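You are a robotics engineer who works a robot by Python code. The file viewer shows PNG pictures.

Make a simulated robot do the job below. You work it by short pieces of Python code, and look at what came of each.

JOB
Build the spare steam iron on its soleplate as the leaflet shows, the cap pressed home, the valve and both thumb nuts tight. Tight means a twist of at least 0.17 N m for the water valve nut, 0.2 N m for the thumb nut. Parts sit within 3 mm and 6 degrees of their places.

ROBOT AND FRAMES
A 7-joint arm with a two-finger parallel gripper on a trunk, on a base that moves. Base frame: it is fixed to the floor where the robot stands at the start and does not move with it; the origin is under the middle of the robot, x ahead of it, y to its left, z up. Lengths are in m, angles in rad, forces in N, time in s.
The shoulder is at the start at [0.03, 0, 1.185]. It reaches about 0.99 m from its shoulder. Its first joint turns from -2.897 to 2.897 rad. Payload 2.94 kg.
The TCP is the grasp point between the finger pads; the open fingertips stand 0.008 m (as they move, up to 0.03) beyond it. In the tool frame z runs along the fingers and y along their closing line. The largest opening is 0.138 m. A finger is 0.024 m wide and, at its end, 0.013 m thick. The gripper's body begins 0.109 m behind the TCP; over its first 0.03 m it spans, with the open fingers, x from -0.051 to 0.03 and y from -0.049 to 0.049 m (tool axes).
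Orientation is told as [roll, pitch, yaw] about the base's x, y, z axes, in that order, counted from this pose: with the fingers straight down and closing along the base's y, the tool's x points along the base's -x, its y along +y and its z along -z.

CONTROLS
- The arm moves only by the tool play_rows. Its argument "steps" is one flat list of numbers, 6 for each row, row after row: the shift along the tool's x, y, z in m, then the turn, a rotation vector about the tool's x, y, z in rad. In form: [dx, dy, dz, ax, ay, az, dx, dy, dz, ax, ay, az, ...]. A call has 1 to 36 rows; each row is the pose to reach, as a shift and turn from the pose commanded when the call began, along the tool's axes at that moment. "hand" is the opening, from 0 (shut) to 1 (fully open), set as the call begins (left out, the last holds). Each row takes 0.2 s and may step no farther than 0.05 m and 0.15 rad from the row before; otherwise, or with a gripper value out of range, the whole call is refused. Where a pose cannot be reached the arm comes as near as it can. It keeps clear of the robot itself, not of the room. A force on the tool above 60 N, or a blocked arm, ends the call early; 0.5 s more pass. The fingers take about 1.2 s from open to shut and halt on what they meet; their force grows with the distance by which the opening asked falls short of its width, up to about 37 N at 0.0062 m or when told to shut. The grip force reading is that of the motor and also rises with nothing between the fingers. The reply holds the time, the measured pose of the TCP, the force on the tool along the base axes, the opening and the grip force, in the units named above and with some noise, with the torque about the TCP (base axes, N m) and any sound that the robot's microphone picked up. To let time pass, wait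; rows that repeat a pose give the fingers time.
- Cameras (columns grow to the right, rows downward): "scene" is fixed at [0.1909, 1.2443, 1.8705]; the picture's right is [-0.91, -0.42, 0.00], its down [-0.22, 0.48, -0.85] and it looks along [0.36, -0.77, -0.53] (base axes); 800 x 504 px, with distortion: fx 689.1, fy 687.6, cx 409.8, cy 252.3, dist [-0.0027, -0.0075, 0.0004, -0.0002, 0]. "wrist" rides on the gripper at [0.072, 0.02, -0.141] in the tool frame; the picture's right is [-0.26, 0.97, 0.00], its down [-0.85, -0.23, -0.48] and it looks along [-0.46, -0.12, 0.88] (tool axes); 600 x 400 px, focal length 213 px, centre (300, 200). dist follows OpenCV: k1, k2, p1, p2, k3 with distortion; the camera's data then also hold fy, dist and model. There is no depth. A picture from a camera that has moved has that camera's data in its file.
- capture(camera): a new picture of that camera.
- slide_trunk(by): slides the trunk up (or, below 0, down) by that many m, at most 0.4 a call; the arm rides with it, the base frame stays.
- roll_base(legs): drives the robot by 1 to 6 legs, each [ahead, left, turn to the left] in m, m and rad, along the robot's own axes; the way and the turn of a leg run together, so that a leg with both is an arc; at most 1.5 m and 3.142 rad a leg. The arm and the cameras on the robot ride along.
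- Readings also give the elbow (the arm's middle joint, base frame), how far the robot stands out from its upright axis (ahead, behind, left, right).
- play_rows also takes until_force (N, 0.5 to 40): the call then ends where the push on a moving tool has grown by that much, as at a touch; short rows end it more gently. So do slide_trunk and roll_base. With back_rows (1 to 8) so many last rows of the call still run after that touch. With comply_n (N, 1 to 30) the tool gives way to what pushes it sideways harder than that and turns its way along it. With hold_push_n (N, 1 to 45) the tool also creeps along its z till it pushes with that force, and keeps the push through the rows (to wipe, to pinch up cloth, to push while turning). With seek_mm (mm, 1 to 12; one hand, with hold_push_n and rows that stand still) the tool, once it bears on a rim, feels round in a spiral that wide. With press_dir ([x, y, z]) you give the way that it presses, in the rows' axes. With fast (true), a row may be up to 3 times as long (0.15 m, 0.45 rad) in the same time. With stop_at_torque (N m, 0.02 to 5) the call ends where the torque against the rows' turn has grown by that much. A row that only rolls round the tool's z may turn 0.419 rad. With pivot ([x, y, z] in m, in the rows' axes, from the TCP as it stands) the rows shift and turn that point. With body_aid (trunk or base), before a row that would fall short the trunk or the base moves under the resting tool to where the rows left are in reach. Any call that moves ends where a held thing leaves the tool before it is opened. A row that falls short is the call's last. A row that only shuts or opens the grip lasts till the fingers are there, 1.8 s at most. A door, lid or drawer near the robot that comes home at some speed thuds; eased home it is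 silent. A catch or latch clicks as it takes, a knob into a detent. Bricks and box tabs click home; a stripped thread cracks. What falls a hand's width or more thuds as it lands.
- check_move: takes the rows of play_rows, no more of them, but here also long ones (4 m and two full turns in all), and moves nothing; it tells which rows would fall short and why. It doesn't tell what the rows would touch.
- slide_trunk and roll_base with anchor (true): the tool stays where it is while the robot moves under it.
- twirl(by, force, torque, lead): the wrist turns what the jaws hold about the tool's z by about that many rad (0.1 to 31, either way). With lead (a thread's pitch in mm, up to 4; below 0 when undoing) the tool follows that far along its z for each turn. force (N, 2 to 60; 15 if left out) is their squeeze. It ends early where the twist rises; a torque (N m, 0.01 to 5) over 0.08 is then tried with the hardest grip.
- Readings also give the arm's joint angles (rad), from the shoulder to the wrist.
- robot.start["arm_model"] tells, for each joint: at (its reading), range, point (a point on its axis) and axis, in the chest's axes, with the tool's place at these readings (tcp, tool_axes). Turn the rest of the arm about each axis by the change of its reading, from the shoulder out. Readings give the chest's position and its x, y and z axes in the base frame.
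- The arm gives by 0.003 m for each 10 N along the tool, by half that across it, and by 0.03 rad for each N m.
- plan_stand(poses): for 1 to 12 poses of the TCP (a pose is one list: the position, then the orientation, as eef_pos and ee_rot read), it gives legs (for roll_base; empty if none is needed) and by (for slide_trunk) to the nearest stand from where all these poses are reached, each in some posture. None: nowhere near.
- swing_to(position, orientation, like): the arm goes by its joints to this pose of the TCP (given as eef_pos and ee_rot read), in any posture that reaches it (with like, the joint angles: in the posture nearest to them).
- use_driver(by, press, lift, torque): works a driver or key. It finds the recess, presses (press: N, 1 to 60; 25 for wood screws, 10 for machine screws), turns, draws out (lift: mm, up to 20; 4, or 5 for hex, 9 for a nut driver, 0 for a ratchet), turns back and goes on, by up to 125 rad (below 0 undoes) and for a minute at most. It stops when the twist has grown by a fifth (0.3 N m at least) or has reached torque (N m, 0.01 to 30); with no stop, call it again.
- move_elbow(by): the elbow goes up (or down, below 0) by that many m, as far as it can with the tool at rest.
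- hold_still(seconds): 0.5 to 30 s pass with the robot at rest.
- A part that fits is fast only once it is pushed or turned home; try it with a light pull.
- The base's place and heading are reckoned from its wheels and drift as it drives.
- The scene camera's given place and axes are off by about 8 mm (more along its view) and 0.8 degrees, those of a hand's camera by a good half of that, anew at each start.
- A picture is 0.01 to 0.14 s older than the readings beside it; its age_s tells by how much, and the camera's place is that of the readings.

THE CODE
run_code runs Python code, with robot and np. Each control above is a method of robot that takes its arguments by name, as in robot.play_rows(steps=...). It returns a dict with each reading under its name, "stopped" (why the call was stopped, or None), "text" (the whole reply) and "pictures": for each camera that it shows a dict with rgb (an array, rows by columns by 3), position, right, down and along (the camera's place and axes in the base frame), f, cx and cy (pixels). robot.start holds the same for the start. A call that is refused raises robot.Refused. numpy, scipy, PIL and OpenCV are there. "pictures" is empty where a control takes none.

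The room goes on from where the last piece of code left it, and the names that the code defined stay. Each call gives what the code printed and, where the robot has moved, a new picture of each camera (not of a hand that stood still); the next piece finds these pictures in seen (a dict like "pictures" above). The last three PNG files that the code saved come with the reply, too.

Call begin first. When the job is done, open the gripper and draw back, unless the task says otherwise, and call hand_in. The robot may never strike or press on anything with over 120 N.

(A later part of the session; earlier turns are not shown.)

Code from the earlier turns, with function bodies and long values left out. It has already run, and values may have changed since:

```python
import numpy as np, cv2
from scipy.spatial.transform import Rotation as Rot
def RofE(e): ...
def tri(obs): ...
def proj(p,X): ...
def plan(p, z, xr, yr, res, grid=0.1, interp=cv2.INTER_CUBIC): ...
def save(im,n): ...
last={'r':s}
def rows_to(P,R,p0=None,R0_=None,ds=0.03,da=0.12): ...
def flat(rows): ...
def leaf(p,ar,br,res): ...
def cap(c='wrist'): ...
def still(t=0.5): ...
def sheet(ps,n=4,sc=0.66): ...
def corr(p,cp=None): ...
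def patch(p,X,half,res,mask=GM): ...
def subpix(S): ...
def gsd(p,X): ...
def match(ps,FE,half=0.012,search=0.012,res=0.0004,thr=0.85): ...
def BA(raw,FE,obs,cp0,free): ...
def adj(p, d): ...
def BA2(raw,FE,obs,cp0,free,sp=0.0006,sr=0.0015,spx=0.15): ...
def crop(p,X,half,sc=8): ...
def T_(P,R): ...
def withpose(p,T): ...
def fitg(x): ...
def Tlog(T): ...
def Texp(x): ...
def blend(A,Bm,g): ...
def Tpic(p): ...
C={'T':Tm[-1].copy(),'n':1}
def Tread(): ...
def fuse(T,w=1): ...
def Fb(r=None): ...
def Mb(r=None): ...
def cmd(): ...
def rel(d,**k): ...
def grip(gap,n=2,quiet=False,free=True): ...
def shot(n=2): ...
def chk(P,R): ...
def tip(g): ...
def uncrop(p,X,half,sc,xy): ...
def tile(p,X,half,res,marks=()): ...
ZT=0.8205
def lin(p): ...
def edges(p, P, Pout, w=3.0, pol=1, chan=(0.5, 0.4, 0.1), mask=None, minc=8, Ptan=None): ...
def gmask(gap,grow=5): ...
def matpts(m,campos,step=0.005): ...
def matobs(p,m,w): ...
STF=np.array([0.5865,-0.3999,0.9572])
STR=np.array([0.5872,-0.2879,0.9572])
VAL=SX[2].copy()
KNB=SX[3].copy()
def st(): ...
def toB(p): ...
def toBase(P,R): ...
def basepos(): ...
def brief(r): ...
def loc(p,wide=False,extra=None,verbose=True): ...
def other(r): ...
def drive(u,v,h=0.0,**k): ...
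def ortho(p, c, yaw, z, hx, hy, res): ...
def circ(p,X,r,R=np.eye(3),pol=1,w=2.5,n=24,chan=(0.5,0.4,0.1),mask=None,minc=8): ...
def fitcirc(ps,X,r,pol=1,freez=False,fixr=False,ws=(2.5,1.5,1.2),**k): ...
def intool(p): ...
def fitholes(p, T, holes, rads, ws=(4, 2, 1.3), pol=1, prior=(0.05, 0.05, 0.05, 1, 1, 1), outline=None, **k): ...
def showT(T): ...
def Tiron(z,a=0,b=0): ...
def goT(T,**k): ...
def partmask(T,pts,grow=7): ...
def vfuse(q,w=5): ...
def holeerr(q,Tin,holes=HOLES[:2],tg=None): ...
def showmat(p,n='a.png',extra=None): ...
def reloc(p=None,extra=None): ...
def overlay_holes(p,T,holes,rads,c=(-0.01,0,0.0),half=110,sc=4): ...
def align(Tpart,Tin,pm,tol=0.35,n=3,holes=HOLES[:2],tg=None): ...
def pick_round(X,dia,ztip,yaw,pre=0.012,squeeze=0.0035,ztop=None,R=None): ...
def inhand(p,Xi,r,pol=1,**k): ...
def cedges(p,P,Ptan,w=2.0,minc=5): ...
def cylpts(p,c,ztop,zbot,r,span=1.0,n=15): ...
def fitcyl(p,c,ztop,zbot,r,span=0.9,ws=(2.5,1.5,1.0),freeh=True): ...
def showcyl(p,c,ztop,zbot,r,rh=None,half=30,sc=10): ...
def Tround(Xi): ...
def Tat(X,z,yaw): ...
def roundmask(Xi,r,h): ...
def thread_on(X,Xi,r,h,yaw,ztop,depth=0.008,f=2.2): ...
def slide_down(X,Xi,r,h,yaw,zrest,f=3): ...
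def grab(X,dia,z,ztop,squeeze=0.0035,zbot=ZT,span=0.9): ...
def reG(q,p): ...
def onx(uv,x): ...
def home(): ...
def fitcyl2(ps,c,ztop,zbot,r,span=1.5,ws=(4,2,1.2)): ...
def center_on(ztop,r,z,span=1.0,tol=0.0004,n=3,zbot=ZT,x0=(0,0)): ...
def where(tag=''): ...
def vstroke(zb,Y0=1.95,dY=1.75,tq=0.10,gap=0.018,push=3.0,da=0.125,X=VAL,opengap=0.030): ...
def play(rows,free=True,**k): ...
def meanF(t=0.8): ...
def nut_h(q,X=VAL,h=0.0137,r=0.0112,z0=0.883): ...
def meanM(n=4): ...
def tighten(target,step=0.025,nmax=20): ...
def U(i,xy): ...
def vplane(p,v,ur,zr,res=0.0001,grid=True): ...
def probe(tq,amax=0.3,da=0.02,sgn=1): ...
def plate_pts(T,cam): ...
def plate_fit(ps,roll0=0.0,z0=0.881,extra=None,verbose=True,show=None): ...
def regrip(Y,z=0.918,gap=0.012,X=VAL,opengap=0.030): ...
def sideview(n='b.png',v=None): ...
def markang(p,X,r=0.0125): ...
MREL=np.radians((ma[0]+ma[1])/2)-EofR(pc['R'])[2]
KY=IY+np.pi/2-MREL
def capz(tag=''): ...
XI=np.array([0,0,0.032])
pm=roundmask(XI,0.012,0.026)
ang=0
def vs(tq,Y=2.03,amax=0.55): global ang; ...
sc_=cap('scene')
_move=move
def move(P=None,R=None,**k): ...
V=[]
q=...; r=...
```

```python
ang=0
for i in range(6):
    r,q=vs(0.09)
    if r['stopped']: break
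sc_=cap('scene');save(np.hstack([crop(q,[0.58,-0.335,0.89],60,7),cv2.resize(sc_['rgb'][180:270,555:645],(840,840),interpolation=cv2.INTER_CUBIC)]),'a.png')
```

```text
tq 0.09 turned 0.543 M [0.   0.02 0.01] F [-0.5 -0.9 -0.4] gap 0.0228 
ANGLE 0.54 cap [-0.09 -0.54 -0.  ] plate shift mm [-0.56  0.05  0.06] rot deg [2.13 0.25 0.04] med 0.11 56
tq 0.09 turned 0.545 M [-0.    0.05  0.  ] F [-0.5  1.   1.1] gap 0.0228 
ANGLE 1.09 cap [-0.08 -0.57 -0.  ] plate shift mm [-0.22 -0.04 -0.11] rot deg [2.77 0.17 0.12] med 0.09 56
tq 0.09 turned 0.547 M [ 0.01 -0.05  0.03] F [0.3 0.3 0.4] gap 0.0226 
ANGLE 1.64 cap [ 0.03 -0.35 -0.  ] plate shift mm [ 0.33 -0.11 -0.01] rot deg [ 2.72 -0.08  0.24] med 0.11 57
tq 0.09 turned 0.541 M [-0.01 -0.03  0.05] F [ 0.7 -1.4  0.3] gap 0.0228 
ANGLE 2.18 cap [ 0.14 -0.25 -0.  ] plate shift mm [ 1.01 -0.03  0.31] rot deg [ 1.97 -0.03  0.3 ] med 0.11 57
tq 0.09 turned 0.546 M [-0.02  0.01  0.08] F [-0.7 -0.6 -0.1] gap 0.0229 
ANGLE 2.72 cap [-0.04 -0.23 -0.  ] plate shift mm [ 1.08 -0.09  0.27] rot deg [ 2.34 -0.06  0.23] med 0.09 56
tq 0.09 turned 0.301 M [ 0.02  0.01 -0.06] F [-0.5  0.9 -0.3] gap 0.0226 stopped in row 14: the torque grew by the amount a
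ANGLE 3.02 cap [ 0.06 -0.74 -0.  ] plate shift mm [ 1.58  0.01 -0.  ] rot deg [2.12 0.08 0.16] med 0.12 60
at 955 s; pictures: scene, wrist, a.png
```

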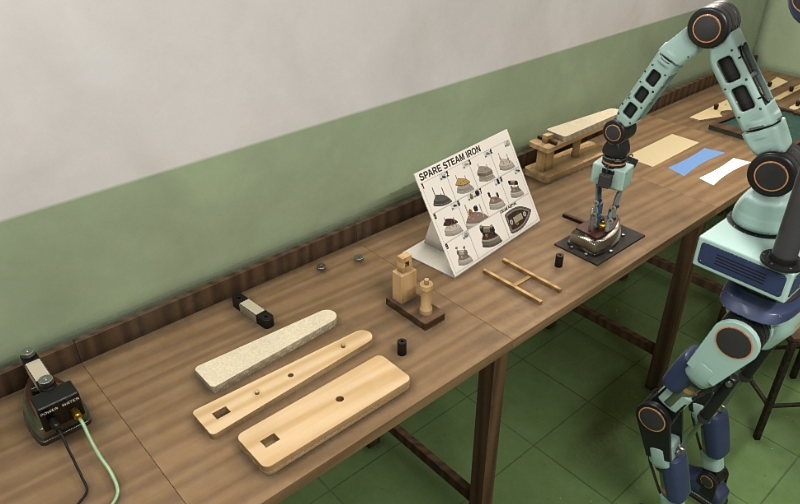

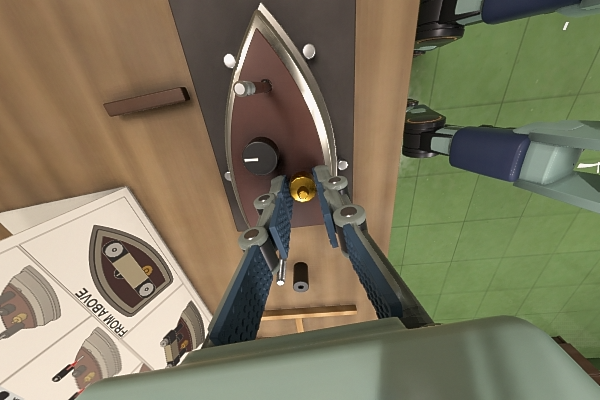

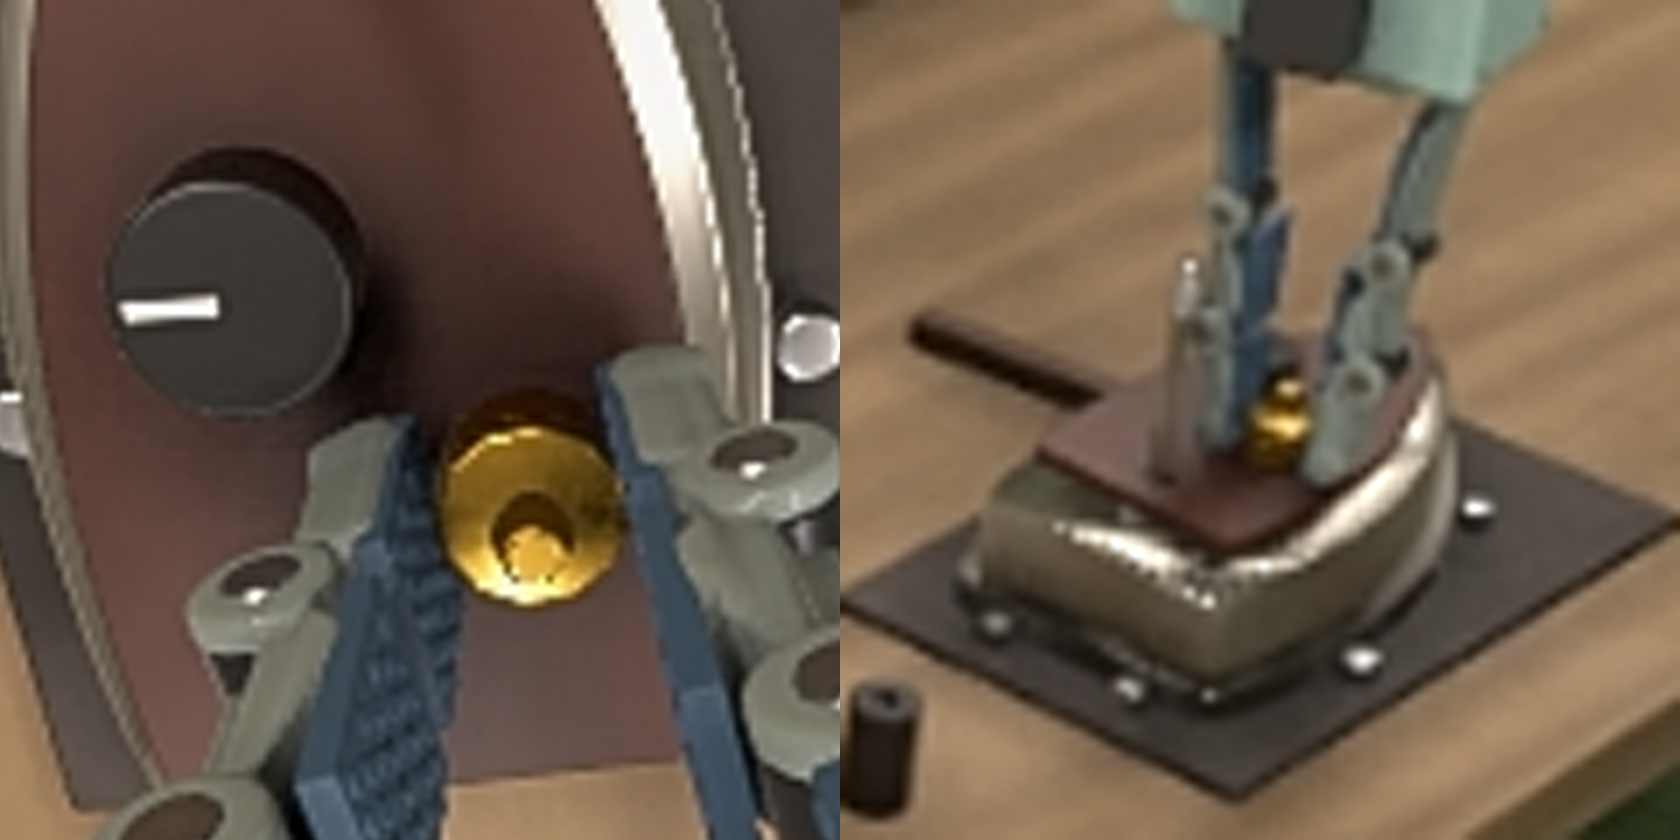

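```python
import inspect
print(cmd()); print(ang)
```

```text
(array([ 0.5681, -0.3236,  0.9136]), array([[ 0.1625, -0.9867,  0.0034],
       [-0.9867, -0.1625, -0.0025],
       [ 0.003 , -0.003 , -1.    ]]))
3.023
at 955 s; pictures: none, as the robot has not moved
```

```python
r,q=vs(0.13)
print(r['text'][-400:])
r,q=vs(0.13)
print(r['text'][-400:])
save(q) if False else None
```

```text
>> ['heard: pop']
tq 0.13 turned 0.548 M [0.01 0.02 0.04] F [0.5 0.2 0.4] gap 0.023 
ANGLE 3.57 cap [-0.76  0.05  0.  ] plate shift mm [ 0.96 -0.53  1.1 ] rot deg [10.41  0.05 -0.02] med 0.19 56
, 0.538, -0.096, 2.166, 0.12, 0.445, -1.475]
elbow: [0.227, -0.4542, 1.4856]
joints allow a turn about the tool's z of: [5.411, -2.618]
trunk travel left (down, up): [-0.417, 0.037]
robot x, y, heading: [-0.0081, -0.3949, -0.397]
stands out: [0.471, 0.283, 0.283, 0.283]
chest position: [-0.0091, -0.394, 1.1969]
chest axes: [[0.9196, -0.3928, 0.0], [0.3928, 0.9196, 0.0], [0.0, 0.0, 1.0]]
heard: pop
tq 0.13 turned 0.55 M [ 0.02 -0.05  0.03] F [-2.4 -1.6  0.2] gap 0.0229 
ANGLE 4.12 cap [-0.72 -0.29  0.  ] plate shift mm [ 0.75 -0.42  1.21] rot deg [10.38 -0.07 -0.18] med 0.12 57
36, -0.11, 2.164, 0.122, 0.449, -1.468]
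elbow: [0.2267, -0.4531, 1.4877]
joints allow a turn about the tool's z of: [5.411, -2.618]
trunk travel left (down, up): [-0.417, 0.037]
robot x, y, heading: [-0.0081, -0.3949, -0.397]
stands out: [0.471, 0.283, 0.283, 0.283]
chest position: [-0.0092, -0.3934, 1.1961]
chest axes: [[0.9196, -0.3928, 0.0002], [0.3928, 0.9196, 0.0002], [-0.0003, -0.0001, 1.0]]
at 973 s; pictures: scene, wrist
```

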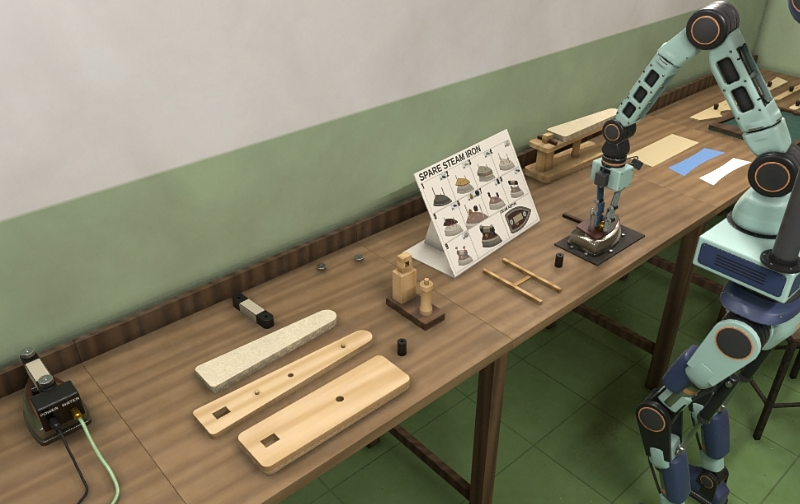

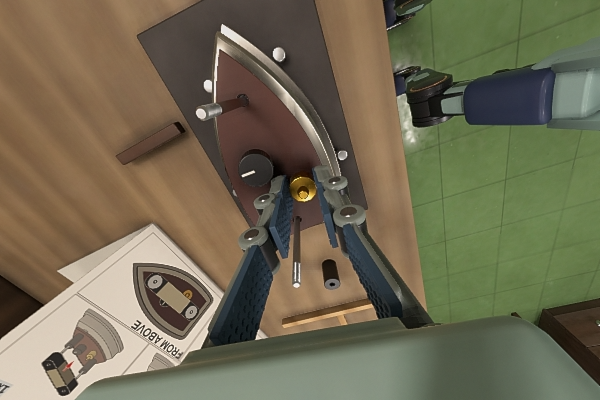

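```python
import os
print(os.listdir('pics')[:10],len(os.listdir('pics')))
grip(0.0285,n=2,quiet=True)
rel([0,0,0.09],ds=0.01,quiet=True)
move([0.568,-0.30,1.03],[0,0,0.0],quiet=True)
grip(0.138,n=2,quiet=True)
move([0.582,-0.22,1.03],[0,0,-1.57],quiet=True)
psv=sideview('b.png')
save(crop(psv,np.r_[0.585,-0.33,0.88],110,5),'a.png')
```

```text
['1321_wrist.png', '485_wrist.png', '115_wrist.png', '516_wrist.png', '220_scene.json', '289_wrist.png', '898_wrist.json', '001_scene.png', '463_wrist.json', '585_wrist.png'] 1672
at 996 s; pictures: scene, wrist, b.png, a.png
```

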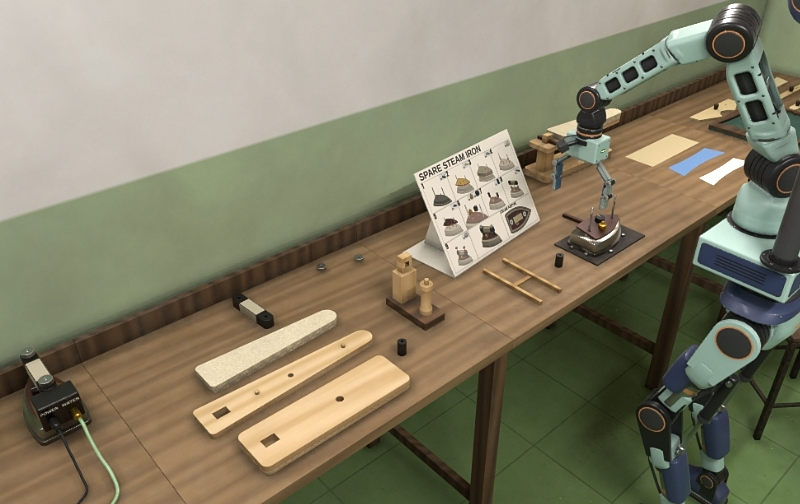

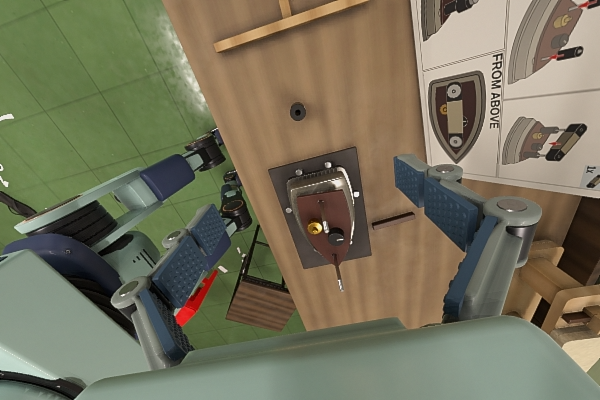

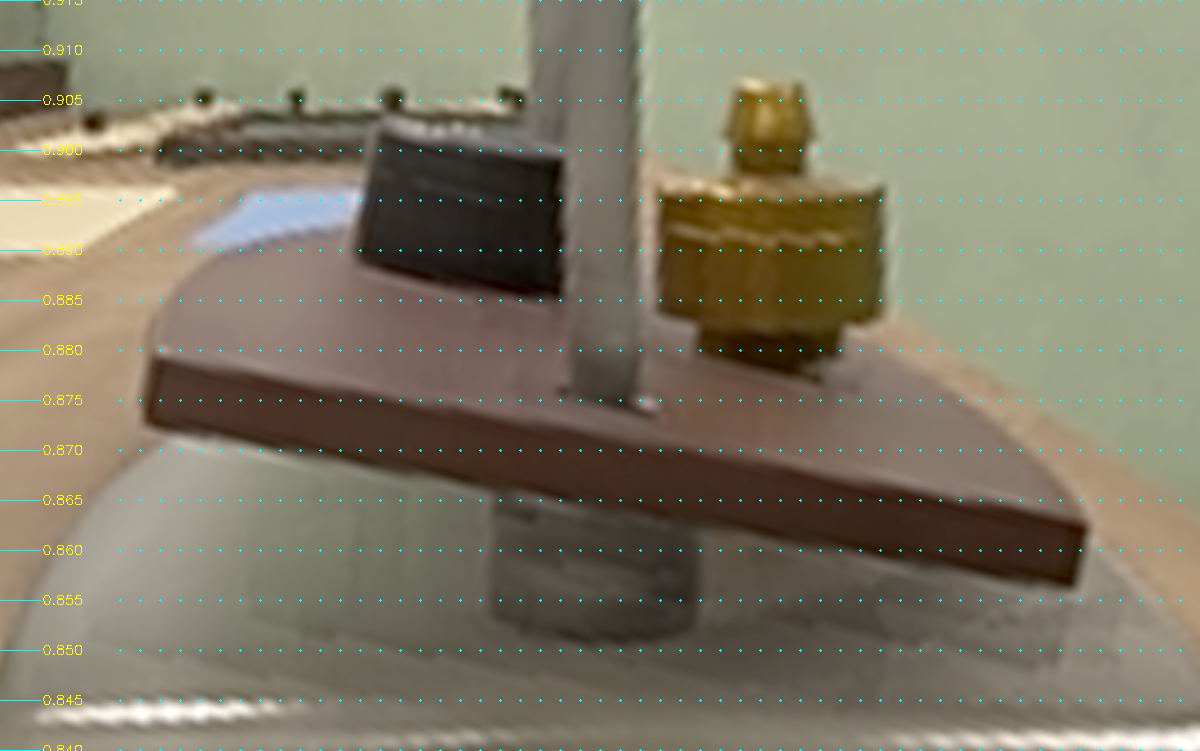

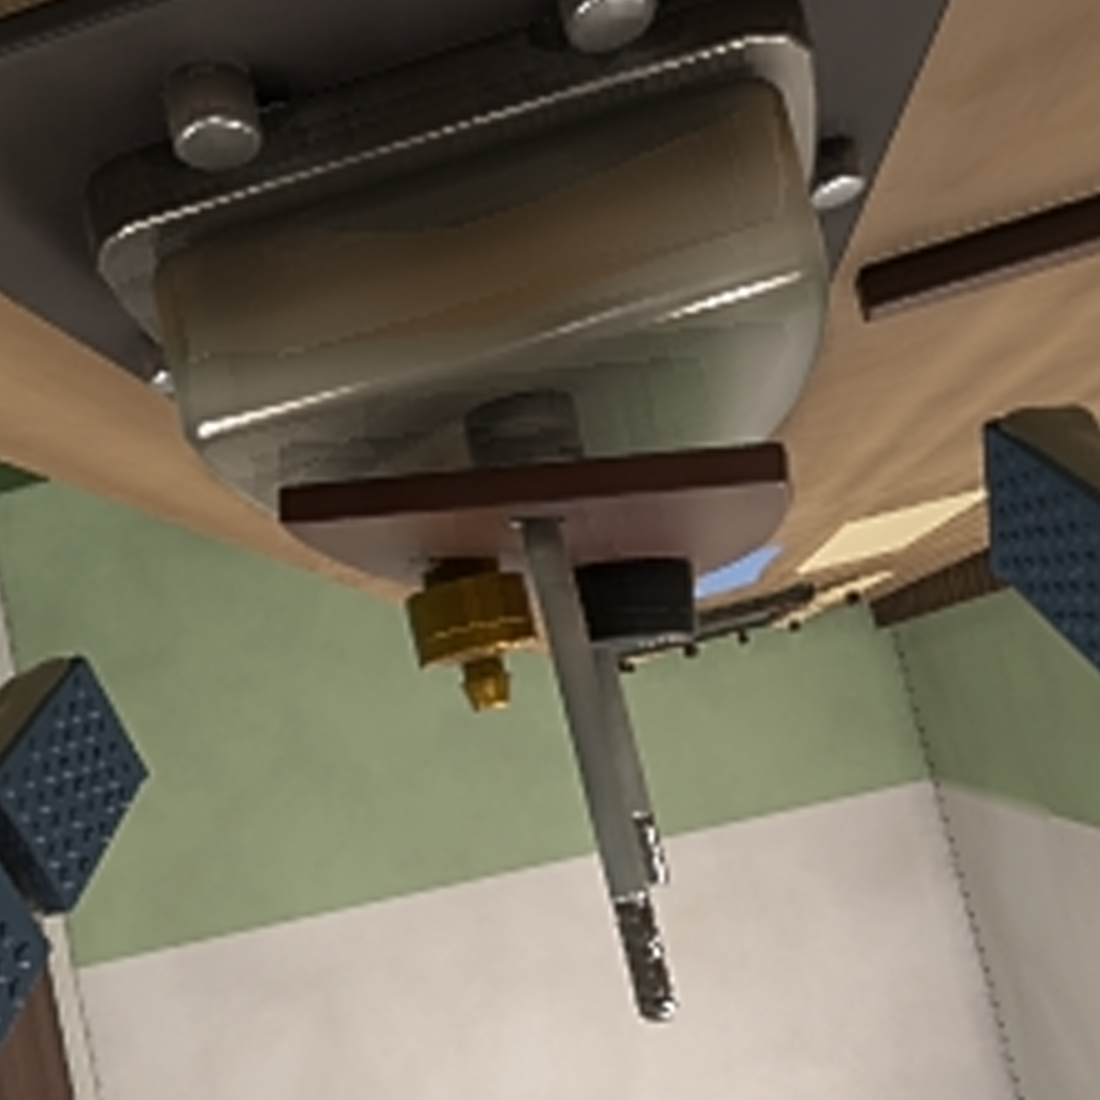

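```python
def vb(amax=0.55,Y=1.48):
    global ang
    regrip(Y,z=0.9155,opengap=0.0285)
    r,d=probe(0.2,amax=amax,da=0.05,sgn=-1);ang+=d
    q=loc(shot(3),extra=pm,verbose=False)
    print('ANGLE',round(ang,2),end=' ');plate_fit([q],max(0.02,ang*0.04),0.880)
    return r,q
grip(0.0285,n=3,quiet=True)
move([0.575,-0.30,1.03],[0,0,0.0],quiet=True)
move([VAL[0],VAL[1],1.01],[0,0,1.55],quiet=True)
q=loc(shot(2),extra=pm);vfuse(q,6)
r=move([VAL[0],VAL[1],0.945],[0,0,1.55],ds=0.008,until_force=3,quiet=True)
q=loc(shot(2),extra=pm);vfuse(q,6);print(q['tcp'],r['stopped'])
r=move([VAL[0],VAL[1],0.9155],[0,0,1.5],ds=0.004,until_force=3,quiet=True,free=False)
print(r['stopped'])
if not r['stopped']:
    r,q=vb()
    r,q=vb()
```

```text
loc d(mrad,mm) [-0.01 -0.02 -0.71  0.05 -1.01 -0.59] n [35, 34, 0, 20] med 0.04
loc d(mrad,mm) [-0.17  0.03  0.05 -0.15 -0.89  0.38] n [36, 31, 6, 10] med 0.045
[ 0.568  -0.3239  0.9445] None
None
tq 0.2 turned -0.545 M [-0.01  0.03 -0.05] F [-0.4  0.2  0.6] gap 0.0229 
ANGLE 3.58 plate shift mm [ 1.32 -0.45  1.02] rot deg [11.2   2.38 -0.13] med 0.1 67
tq 0.2 turned -0.546 M [ 0.02  0.02 -0.01] F [ 1.   0.3 -1. ] gap 0.0229 
ANGLE 3.03 plate shift mm [ 1.09 -0.24  0.  ] rot deg [ 8.67  2.88 -0.2 ] med 0.11 67
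at 1020 s; pictures: scene, wrist
```

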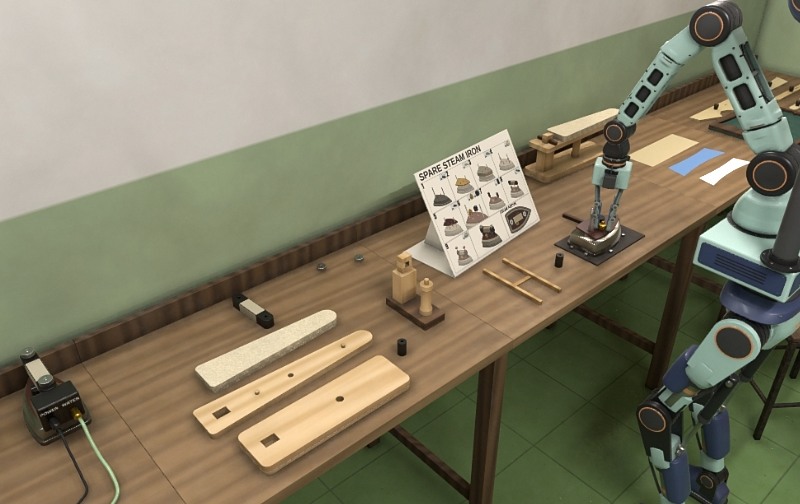

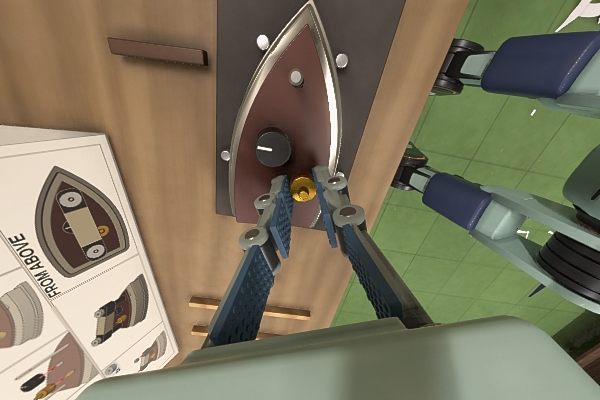

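```python
for i in range(3): r,q=vb()
grip(0.0285,n=2,quiet=True)
rel([0,0,0.09],ds=0.01,quiet=True)
move([0.568,-0.30,1.03],[0,0,0.0],quiet=True)
grip(0.138,n=2,quiet=True)
move([0.582,-0.22,1.03],[0,0,-1.57],quiet=True)
psv=sideview('b.png')
```

```text
tq 0.2 turned -0.543 M [ 0.02 -0.02 -0.06] F [-0.6 -0.2  0. ] gap 0.0229 
ANGLE 2.49 plate shift mm [ 0.9  -0.03 -0.66] rot deg [ 6.39  2.72 -0.24] med 0.11 67
tq 0.2 turned -0.549 M [ 0.   -0.01  0.01] F [-0.5 -0.4  0.6] gap 0.0227 
ANGLE 1.94 plate shift mm [ 0.73 -0.2  -0.55] rot deg [ 6.08  3.1  -0.16] med 0.09 66
tq 0.2 turned -0.547 M [-0.    0.01 -0.01] F [ 0.5 -0.2  0. ] gap 0.0225 
ANGLE 1.39 plate shift mm [ 0.19 -0.31 -0.3 ] rot deg [ 5.01  2.09 -0.11] med 0.11 66
at 1063 s; pictures: scene, wrist, b.png
```

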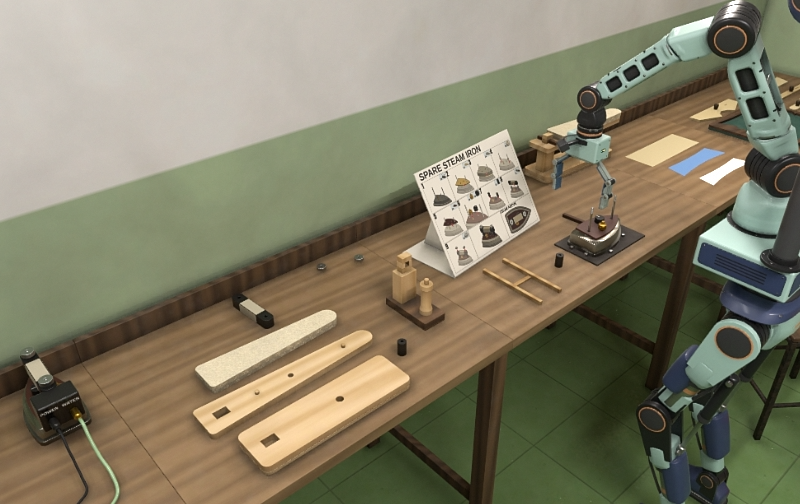

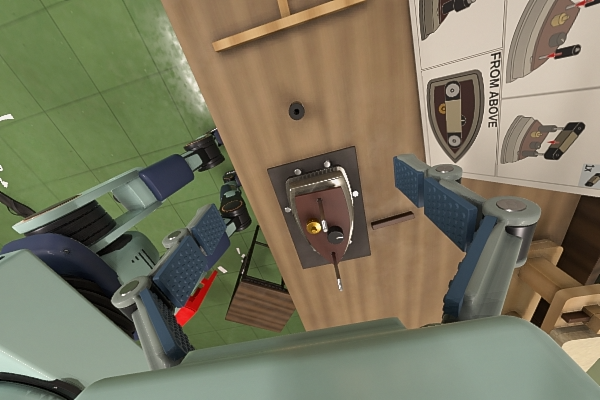

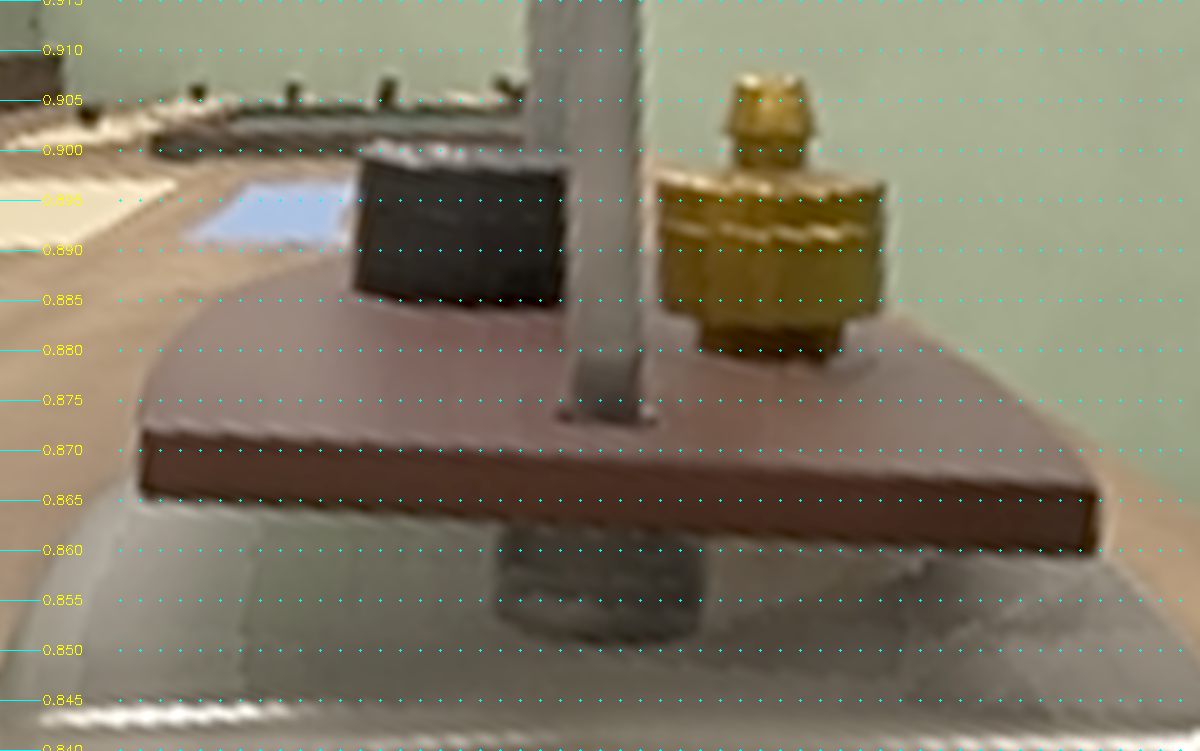

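```python
grip(0.06,n=2,quiet=True)
move([KNB[0]-0.005,KNB[1]+0.01,1.0],[0,0,-1.57],quiet=True)
q=loc(shot(4));vfuse(q,6)
o=fitcirc([q],np.r_[KNB[:2],0.8995],0.0132,pol=1,chan=(1,0,-0.5),minc=4,ws=(2,1.3),fixr=True);print(o,(o[0]-np.r_[KNB[:2],0.8995])*1000)
print(markang(q,o[0]), KY, MREL)
im=ortho(q,np.r_[0.587,-0.345,0],0,0.8995,0.06,0.08,0.00015)[0];save(im,'a.png')
print(tip(0.0),tip(0.01),tip(0.026))
```

```text
loc d(mrad,mm) [ 0.05  0.1   0.41 -0.11 -1.24  0.27] n [24, 26, 26, 21] med 0.073
(array([ 0.5979, -0.352 ,  0.8995]), np.float64(0.013200126912336175), 0.3532637582644407, 14) [-0.0022  0.9529  0.    ]
(np.float64(-3.0), np.float64(-4.1), np.float64(5.7)) 1.9825174635249703 -1.9887673821466696
0.027442730435914997 0.028557620388979327 0.02957542378321895
at 1065 s; pictures: scene, wrist, a.png
```

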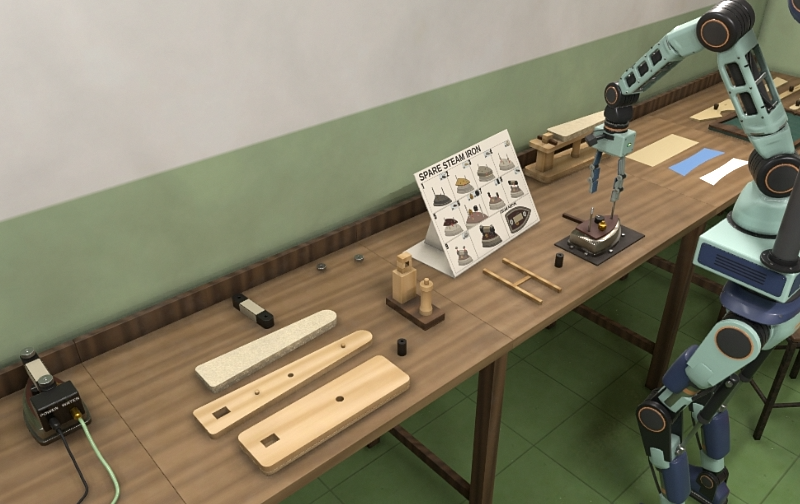

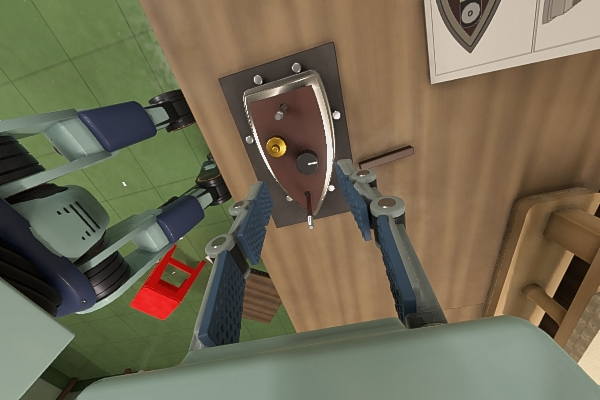

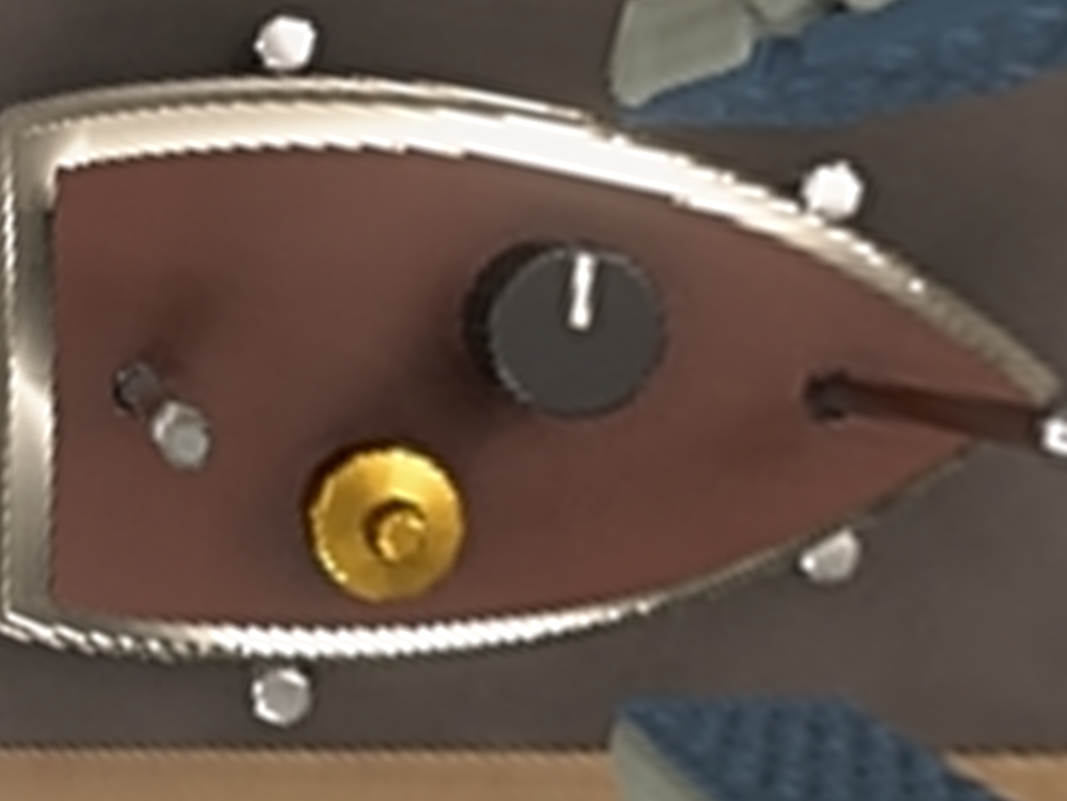

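```python
grip(0.036,n=2,quiet=True)
move([KNB[0],KNB[1],1.01],[0,0,0.0],quiet=True)
move([KNB[0],KNB[1],1.0],[0,0,1.92],quiet=True)
q=loc(shot(2),extra=pm);vfuse(q,6)
r=move([KNB[0],KNB[1],0.94],ds=0.008,until_force=3,quiet=True)
q=loc(shot(3),extra=pm);vfuse(q,6);print(q['tcp'],r['stopped'])
o=fitcirc([q],np.r_[KNB[:2],0.8995],0.0132,pol=1,chan=(1,0,-0.5),minc=4,ws=(2,1.3),fixr=True);print(o,(o[0]-np.r_[KNB[:2],0.8995])*1000)
print(markang(q,o[0]))
r=move([KNB[0],KNB[1],0.918],ds=0.004,until_force=3,quiet=True,free=False)
print(r['stopped'])
q=loc(shot(3),extra=pm);print(q['tcp'])
o=fitcirc([q],np.r_[KNB[:2],0.8995],0.0132,pol=1,chan=(1,0,-0.5),minc=4,ws=(2,1.3),fixr=True);print(o,(o[0]-np.r_[KNB[:2],0.8995])*1000)
print(markang(q,o[0]))
save(ortho(q,np.r_[KNB[:2],0],0,0.8995,0.03,0.03,0.0001)[0],'a.png')
```

```text
loc d(mrad,mm) [-0.27  0.   -0.83 -0.1  -0.39 -0.57] n [32, 28, 6, 25] med 0.108
loc d(mrad,mm) [-0.09  0.11 -0.61 -0.33 -1.03  0.07] n [31, 28, 0, 26] med 0.092
[ 0.5981 -0.3533  0.94  ] None
(array([ 0.5979, -0.3529,  0.8995]), np.float64(0.013200021004103087), 0.17828014324417293, 9) [0.0051 0.0386 0.    ]
(np.float64(-2.5), np.float64(-3.0), np.float64(5.6))
None
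loc d(mrad,mm) [ 0.31  0.09 -0.49 -0.41  0.39 -0.  ] n [31, 28, 0, 26] med 0.115
[ 0.5979 -0.353   0.9183]
(array([ 0.5969, -0.3542,  0.8995]), np.float64(0.013199819711142995), 0.4725001432111196, 11) [-1.0268 -1.2443 -0.    ]
(np.float64(8.5), np.float64(-2.9), np.float64(6.8))
at 1077 s; pictures: scene, wrist, a.png
```

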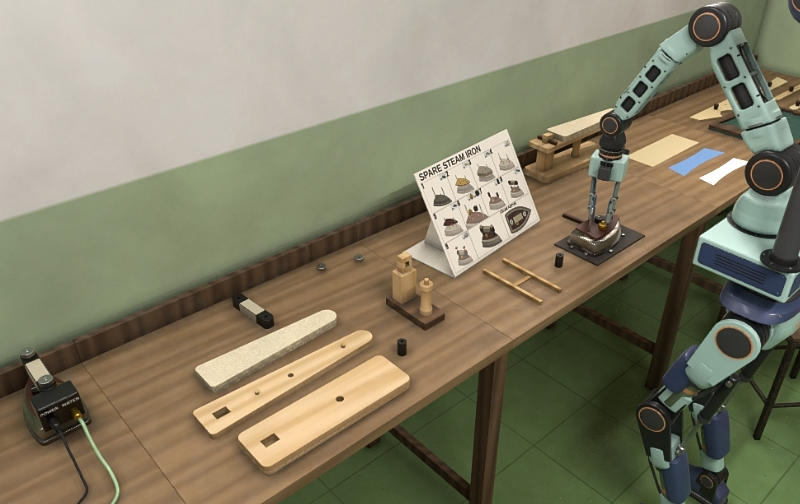

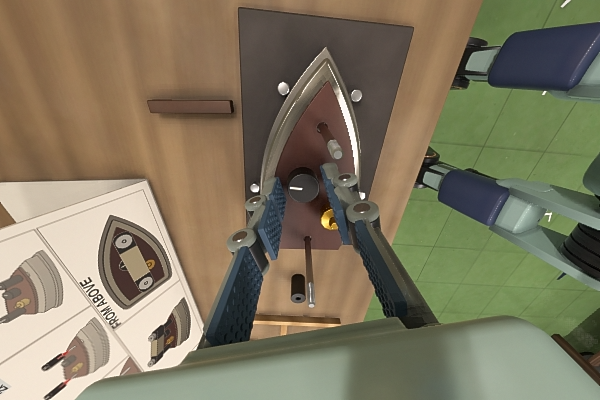

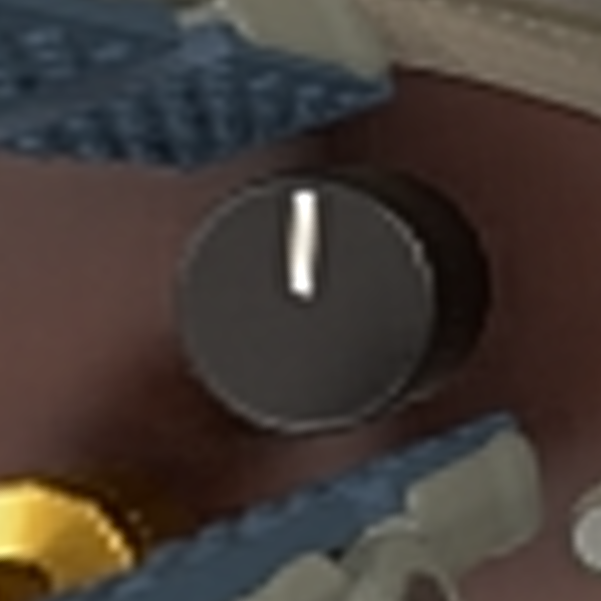

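```python
r=grip(0.019,n=3)
q=loc(shot(3),extra=pm,verbose=False);print(markang(q,np.r_[KNB[:2],0.8995]))
r=move([KNB[0],KNB[1],0.918],[0,0,1.92+0.046],da=0.02,quiet=True,free=False,hold=1);print(Mb(),Fb())
q=loc(shot(3),extra=pm,verbose=False);print(markang(q,np.r_[KNB[:2],0.8995]))
for dz in (0.002,0.002,0.002,0.002,0.002):
    r=rel([0,0,-dz],ds=0.0007,quiet=True,free=False,hold=1)
    q=loc(shot(2),extra=pm,verbose=False)
    print(cmd()[0][2].round(4),q['tcp'][2].round(4),Fb().round(1),[l for l in r['text'].split('\n') if 'heard' in l])
    if 'heard' in r['text'] or Fb()[2]>24: break
```

```text
>> ['mean force: [-0.59, -1.06, -0.04]', 'heard: snap']
t 1078.0 pos [ 0.5979 -0.3534  0.9184] rot [ 0.012 -0.001  1.921] F [-1.2 -2.   0. ] M [-0.04  0.18  0.01] gap 0.0269 gf 36.2 stop 
(np.float64(-7.8), np.float64(-3.0), np.float64(5.5))
[-0.2229  0.1866 -0.04  ] [-1.6032 -2.3323  0.7   ]
(np.float64(-3.6), np.float64(-0.6), np.float64(5.6))
0.916 0.9185 [-2.3 -1.9  5.5] []
0.914 0.9184 [-2.5 -1.8 10. ] []
0.912 0.9183 [-4.2 -2.5 14.4] []
0.91 0.9182 [-3.4 -1.3 19.2] []
0.908 0.9182 [-4.4 -1.7 24.9] []
at 1083 s; pictures: scene, wrist
```

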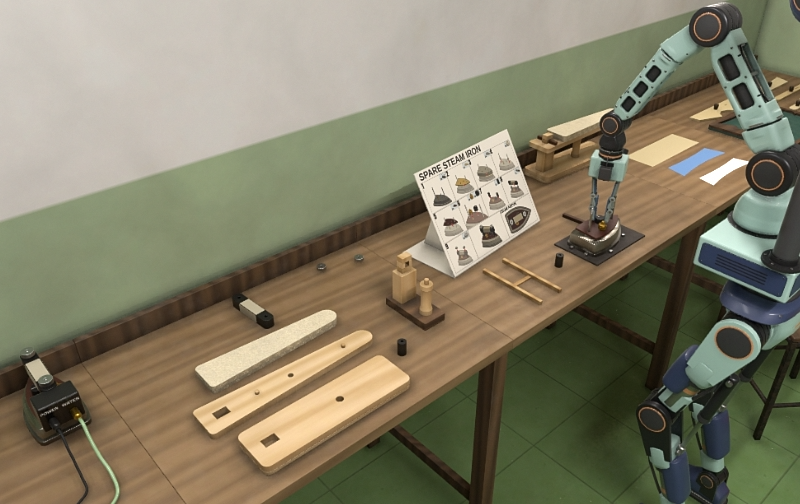

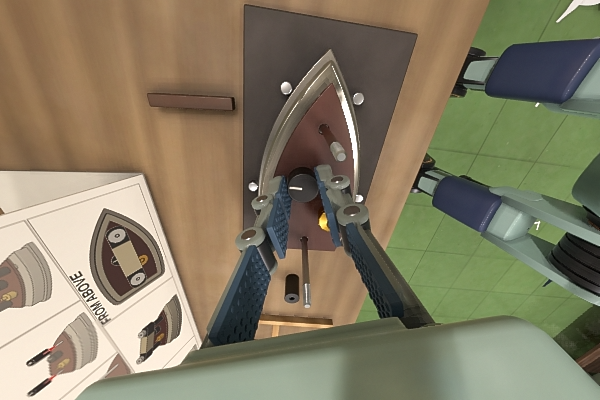

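```python
r=rel([0,0,0.010],ds=0.002,quiet=True,free=False,hold=2);print(Fb().round(1))
r=rel([0,0,0.0015],ds=0.0005,quiet=True,free=False,hold=2);q=loc(shot(2),extra=pm,verbose=False);print(cmd()[0][2],q['tcp'][2],Fb().round(1),'heard' in r['text'])
r=rel([0,0,-0.0015],ds=0.0005,quiet=True,free=False,hold=2);print(Fb().round(1))
grip(0.036,n=3,quiet=True)
rel([0,0,0.09],ds=0.01,quiet=True)
move([0.59,-0.32,1.03],[0,0,0.0],quiet=True)
grip(0.138,n=2,quiet=True)
move([0.582,-0.22,1.03],[0,0,-1.57],quiet=True)
psv=sideview('b.png',v=KNB[1])
```

```text
[-2.3 -2.1  0.8]
0.9195 0.9182678616222653 [ 0.2 -0.2 -3.2] False
[0.8 0.9 0.6]
at 1111 s; pictures: scene, wrist, b.png
```

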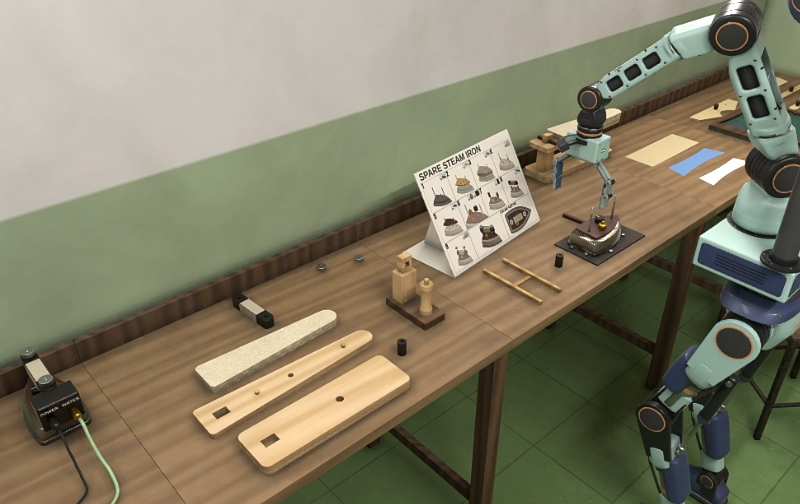

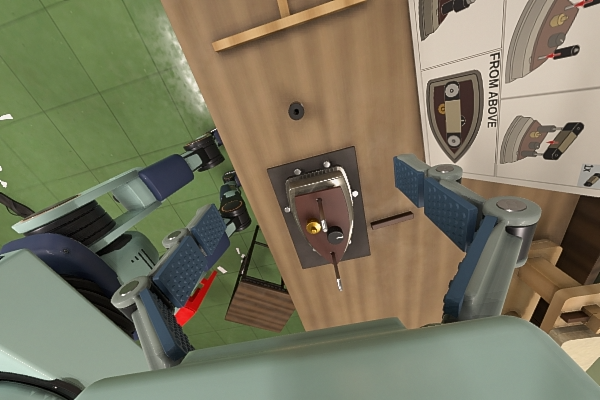

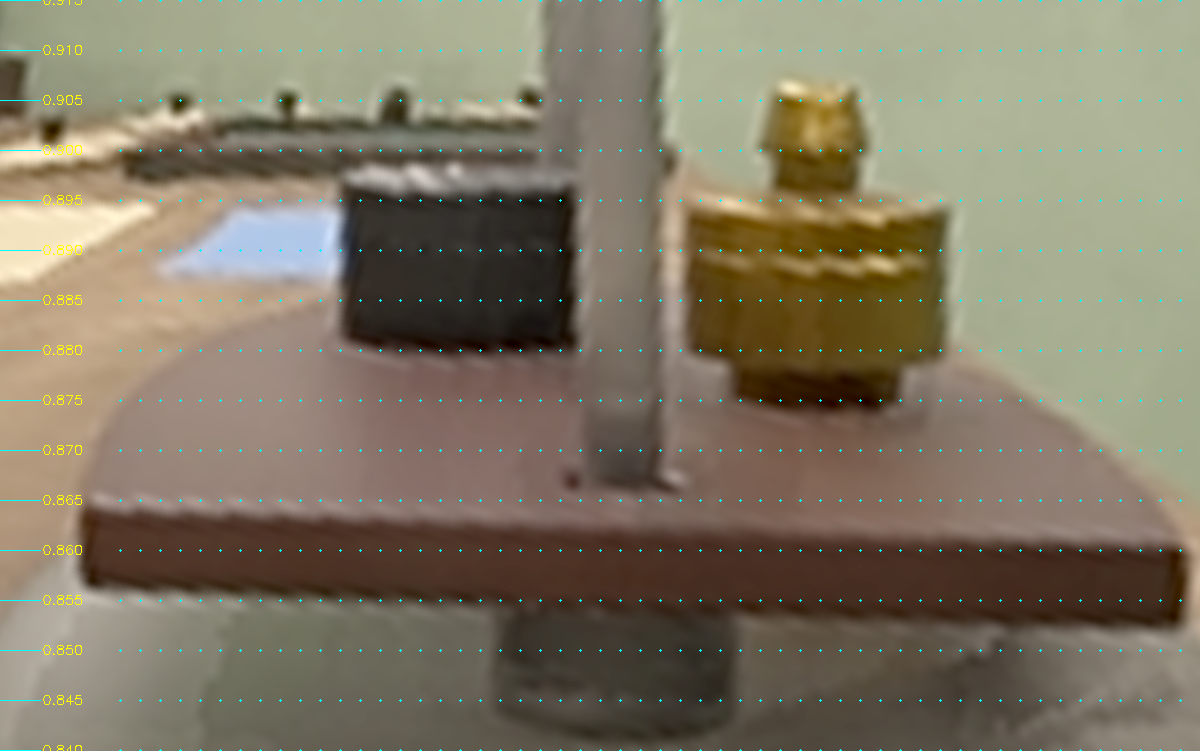

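```python
grip(0.06,n=2,quiet=True)
ps=[]
for P_,Y in [([0.59,-0.20,0.98],-1.57),([0.585,-0.165,0.96],-0.6),([0.59,-0.16,0.96],0.6)]:
    move(P_,[0,0,Y],quiet=True,hold=2)
    q=loc(shot(3));ps.append(q)
o=fitcyl2(ps,[0.59,-0.158],ZT+0.04,ZT,0.011,ws=(8,5,3,1.5,1.2));print(o)
SP1=o[0]
save(np.hstack([showcyl(p,SP1[:2],SP1[2],ZT,SP1[3],0.0035) for p in ps]),'a.png')
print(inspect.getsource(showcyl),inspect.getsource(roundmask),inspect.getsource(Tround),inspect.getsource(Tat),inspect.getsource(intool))
```

```text
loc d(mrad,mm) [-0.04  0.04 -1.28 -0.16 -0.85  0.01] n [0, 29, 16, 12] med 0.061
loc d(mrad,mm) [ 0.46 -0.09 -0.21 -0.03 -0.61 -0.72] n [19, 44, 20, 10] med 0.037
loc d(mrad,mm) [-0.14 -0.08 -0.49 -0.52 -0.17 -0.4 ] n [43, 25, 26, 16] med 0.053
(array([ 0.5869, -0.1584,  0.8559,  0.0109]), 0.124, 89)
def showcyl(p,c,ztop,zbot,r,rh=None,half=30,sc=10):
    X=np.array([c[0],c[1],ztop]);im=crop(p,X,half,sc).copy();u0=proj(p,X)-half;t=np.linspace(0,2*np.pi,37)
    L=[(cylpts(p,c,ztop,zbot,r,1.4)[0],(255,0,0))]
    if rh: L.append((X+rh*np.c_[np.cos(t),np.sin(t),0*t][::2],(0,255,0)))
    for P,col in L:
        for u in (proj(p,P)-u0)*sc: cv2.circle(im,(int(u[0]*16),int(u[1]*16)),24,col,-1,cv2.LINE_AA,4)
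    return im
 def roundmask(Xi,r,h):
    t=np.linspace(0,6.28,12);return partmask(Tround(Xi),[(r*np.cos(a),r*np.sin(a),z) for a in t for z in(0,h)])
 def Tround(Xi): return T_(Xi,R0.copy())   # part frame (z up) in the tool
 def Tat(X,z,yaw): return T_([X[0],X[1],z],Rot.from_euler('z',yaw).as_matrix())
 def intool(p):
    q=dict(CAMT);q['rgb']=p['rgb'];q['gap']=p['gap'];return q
at 1117 s; pictures: scene, wrist, a.png
```

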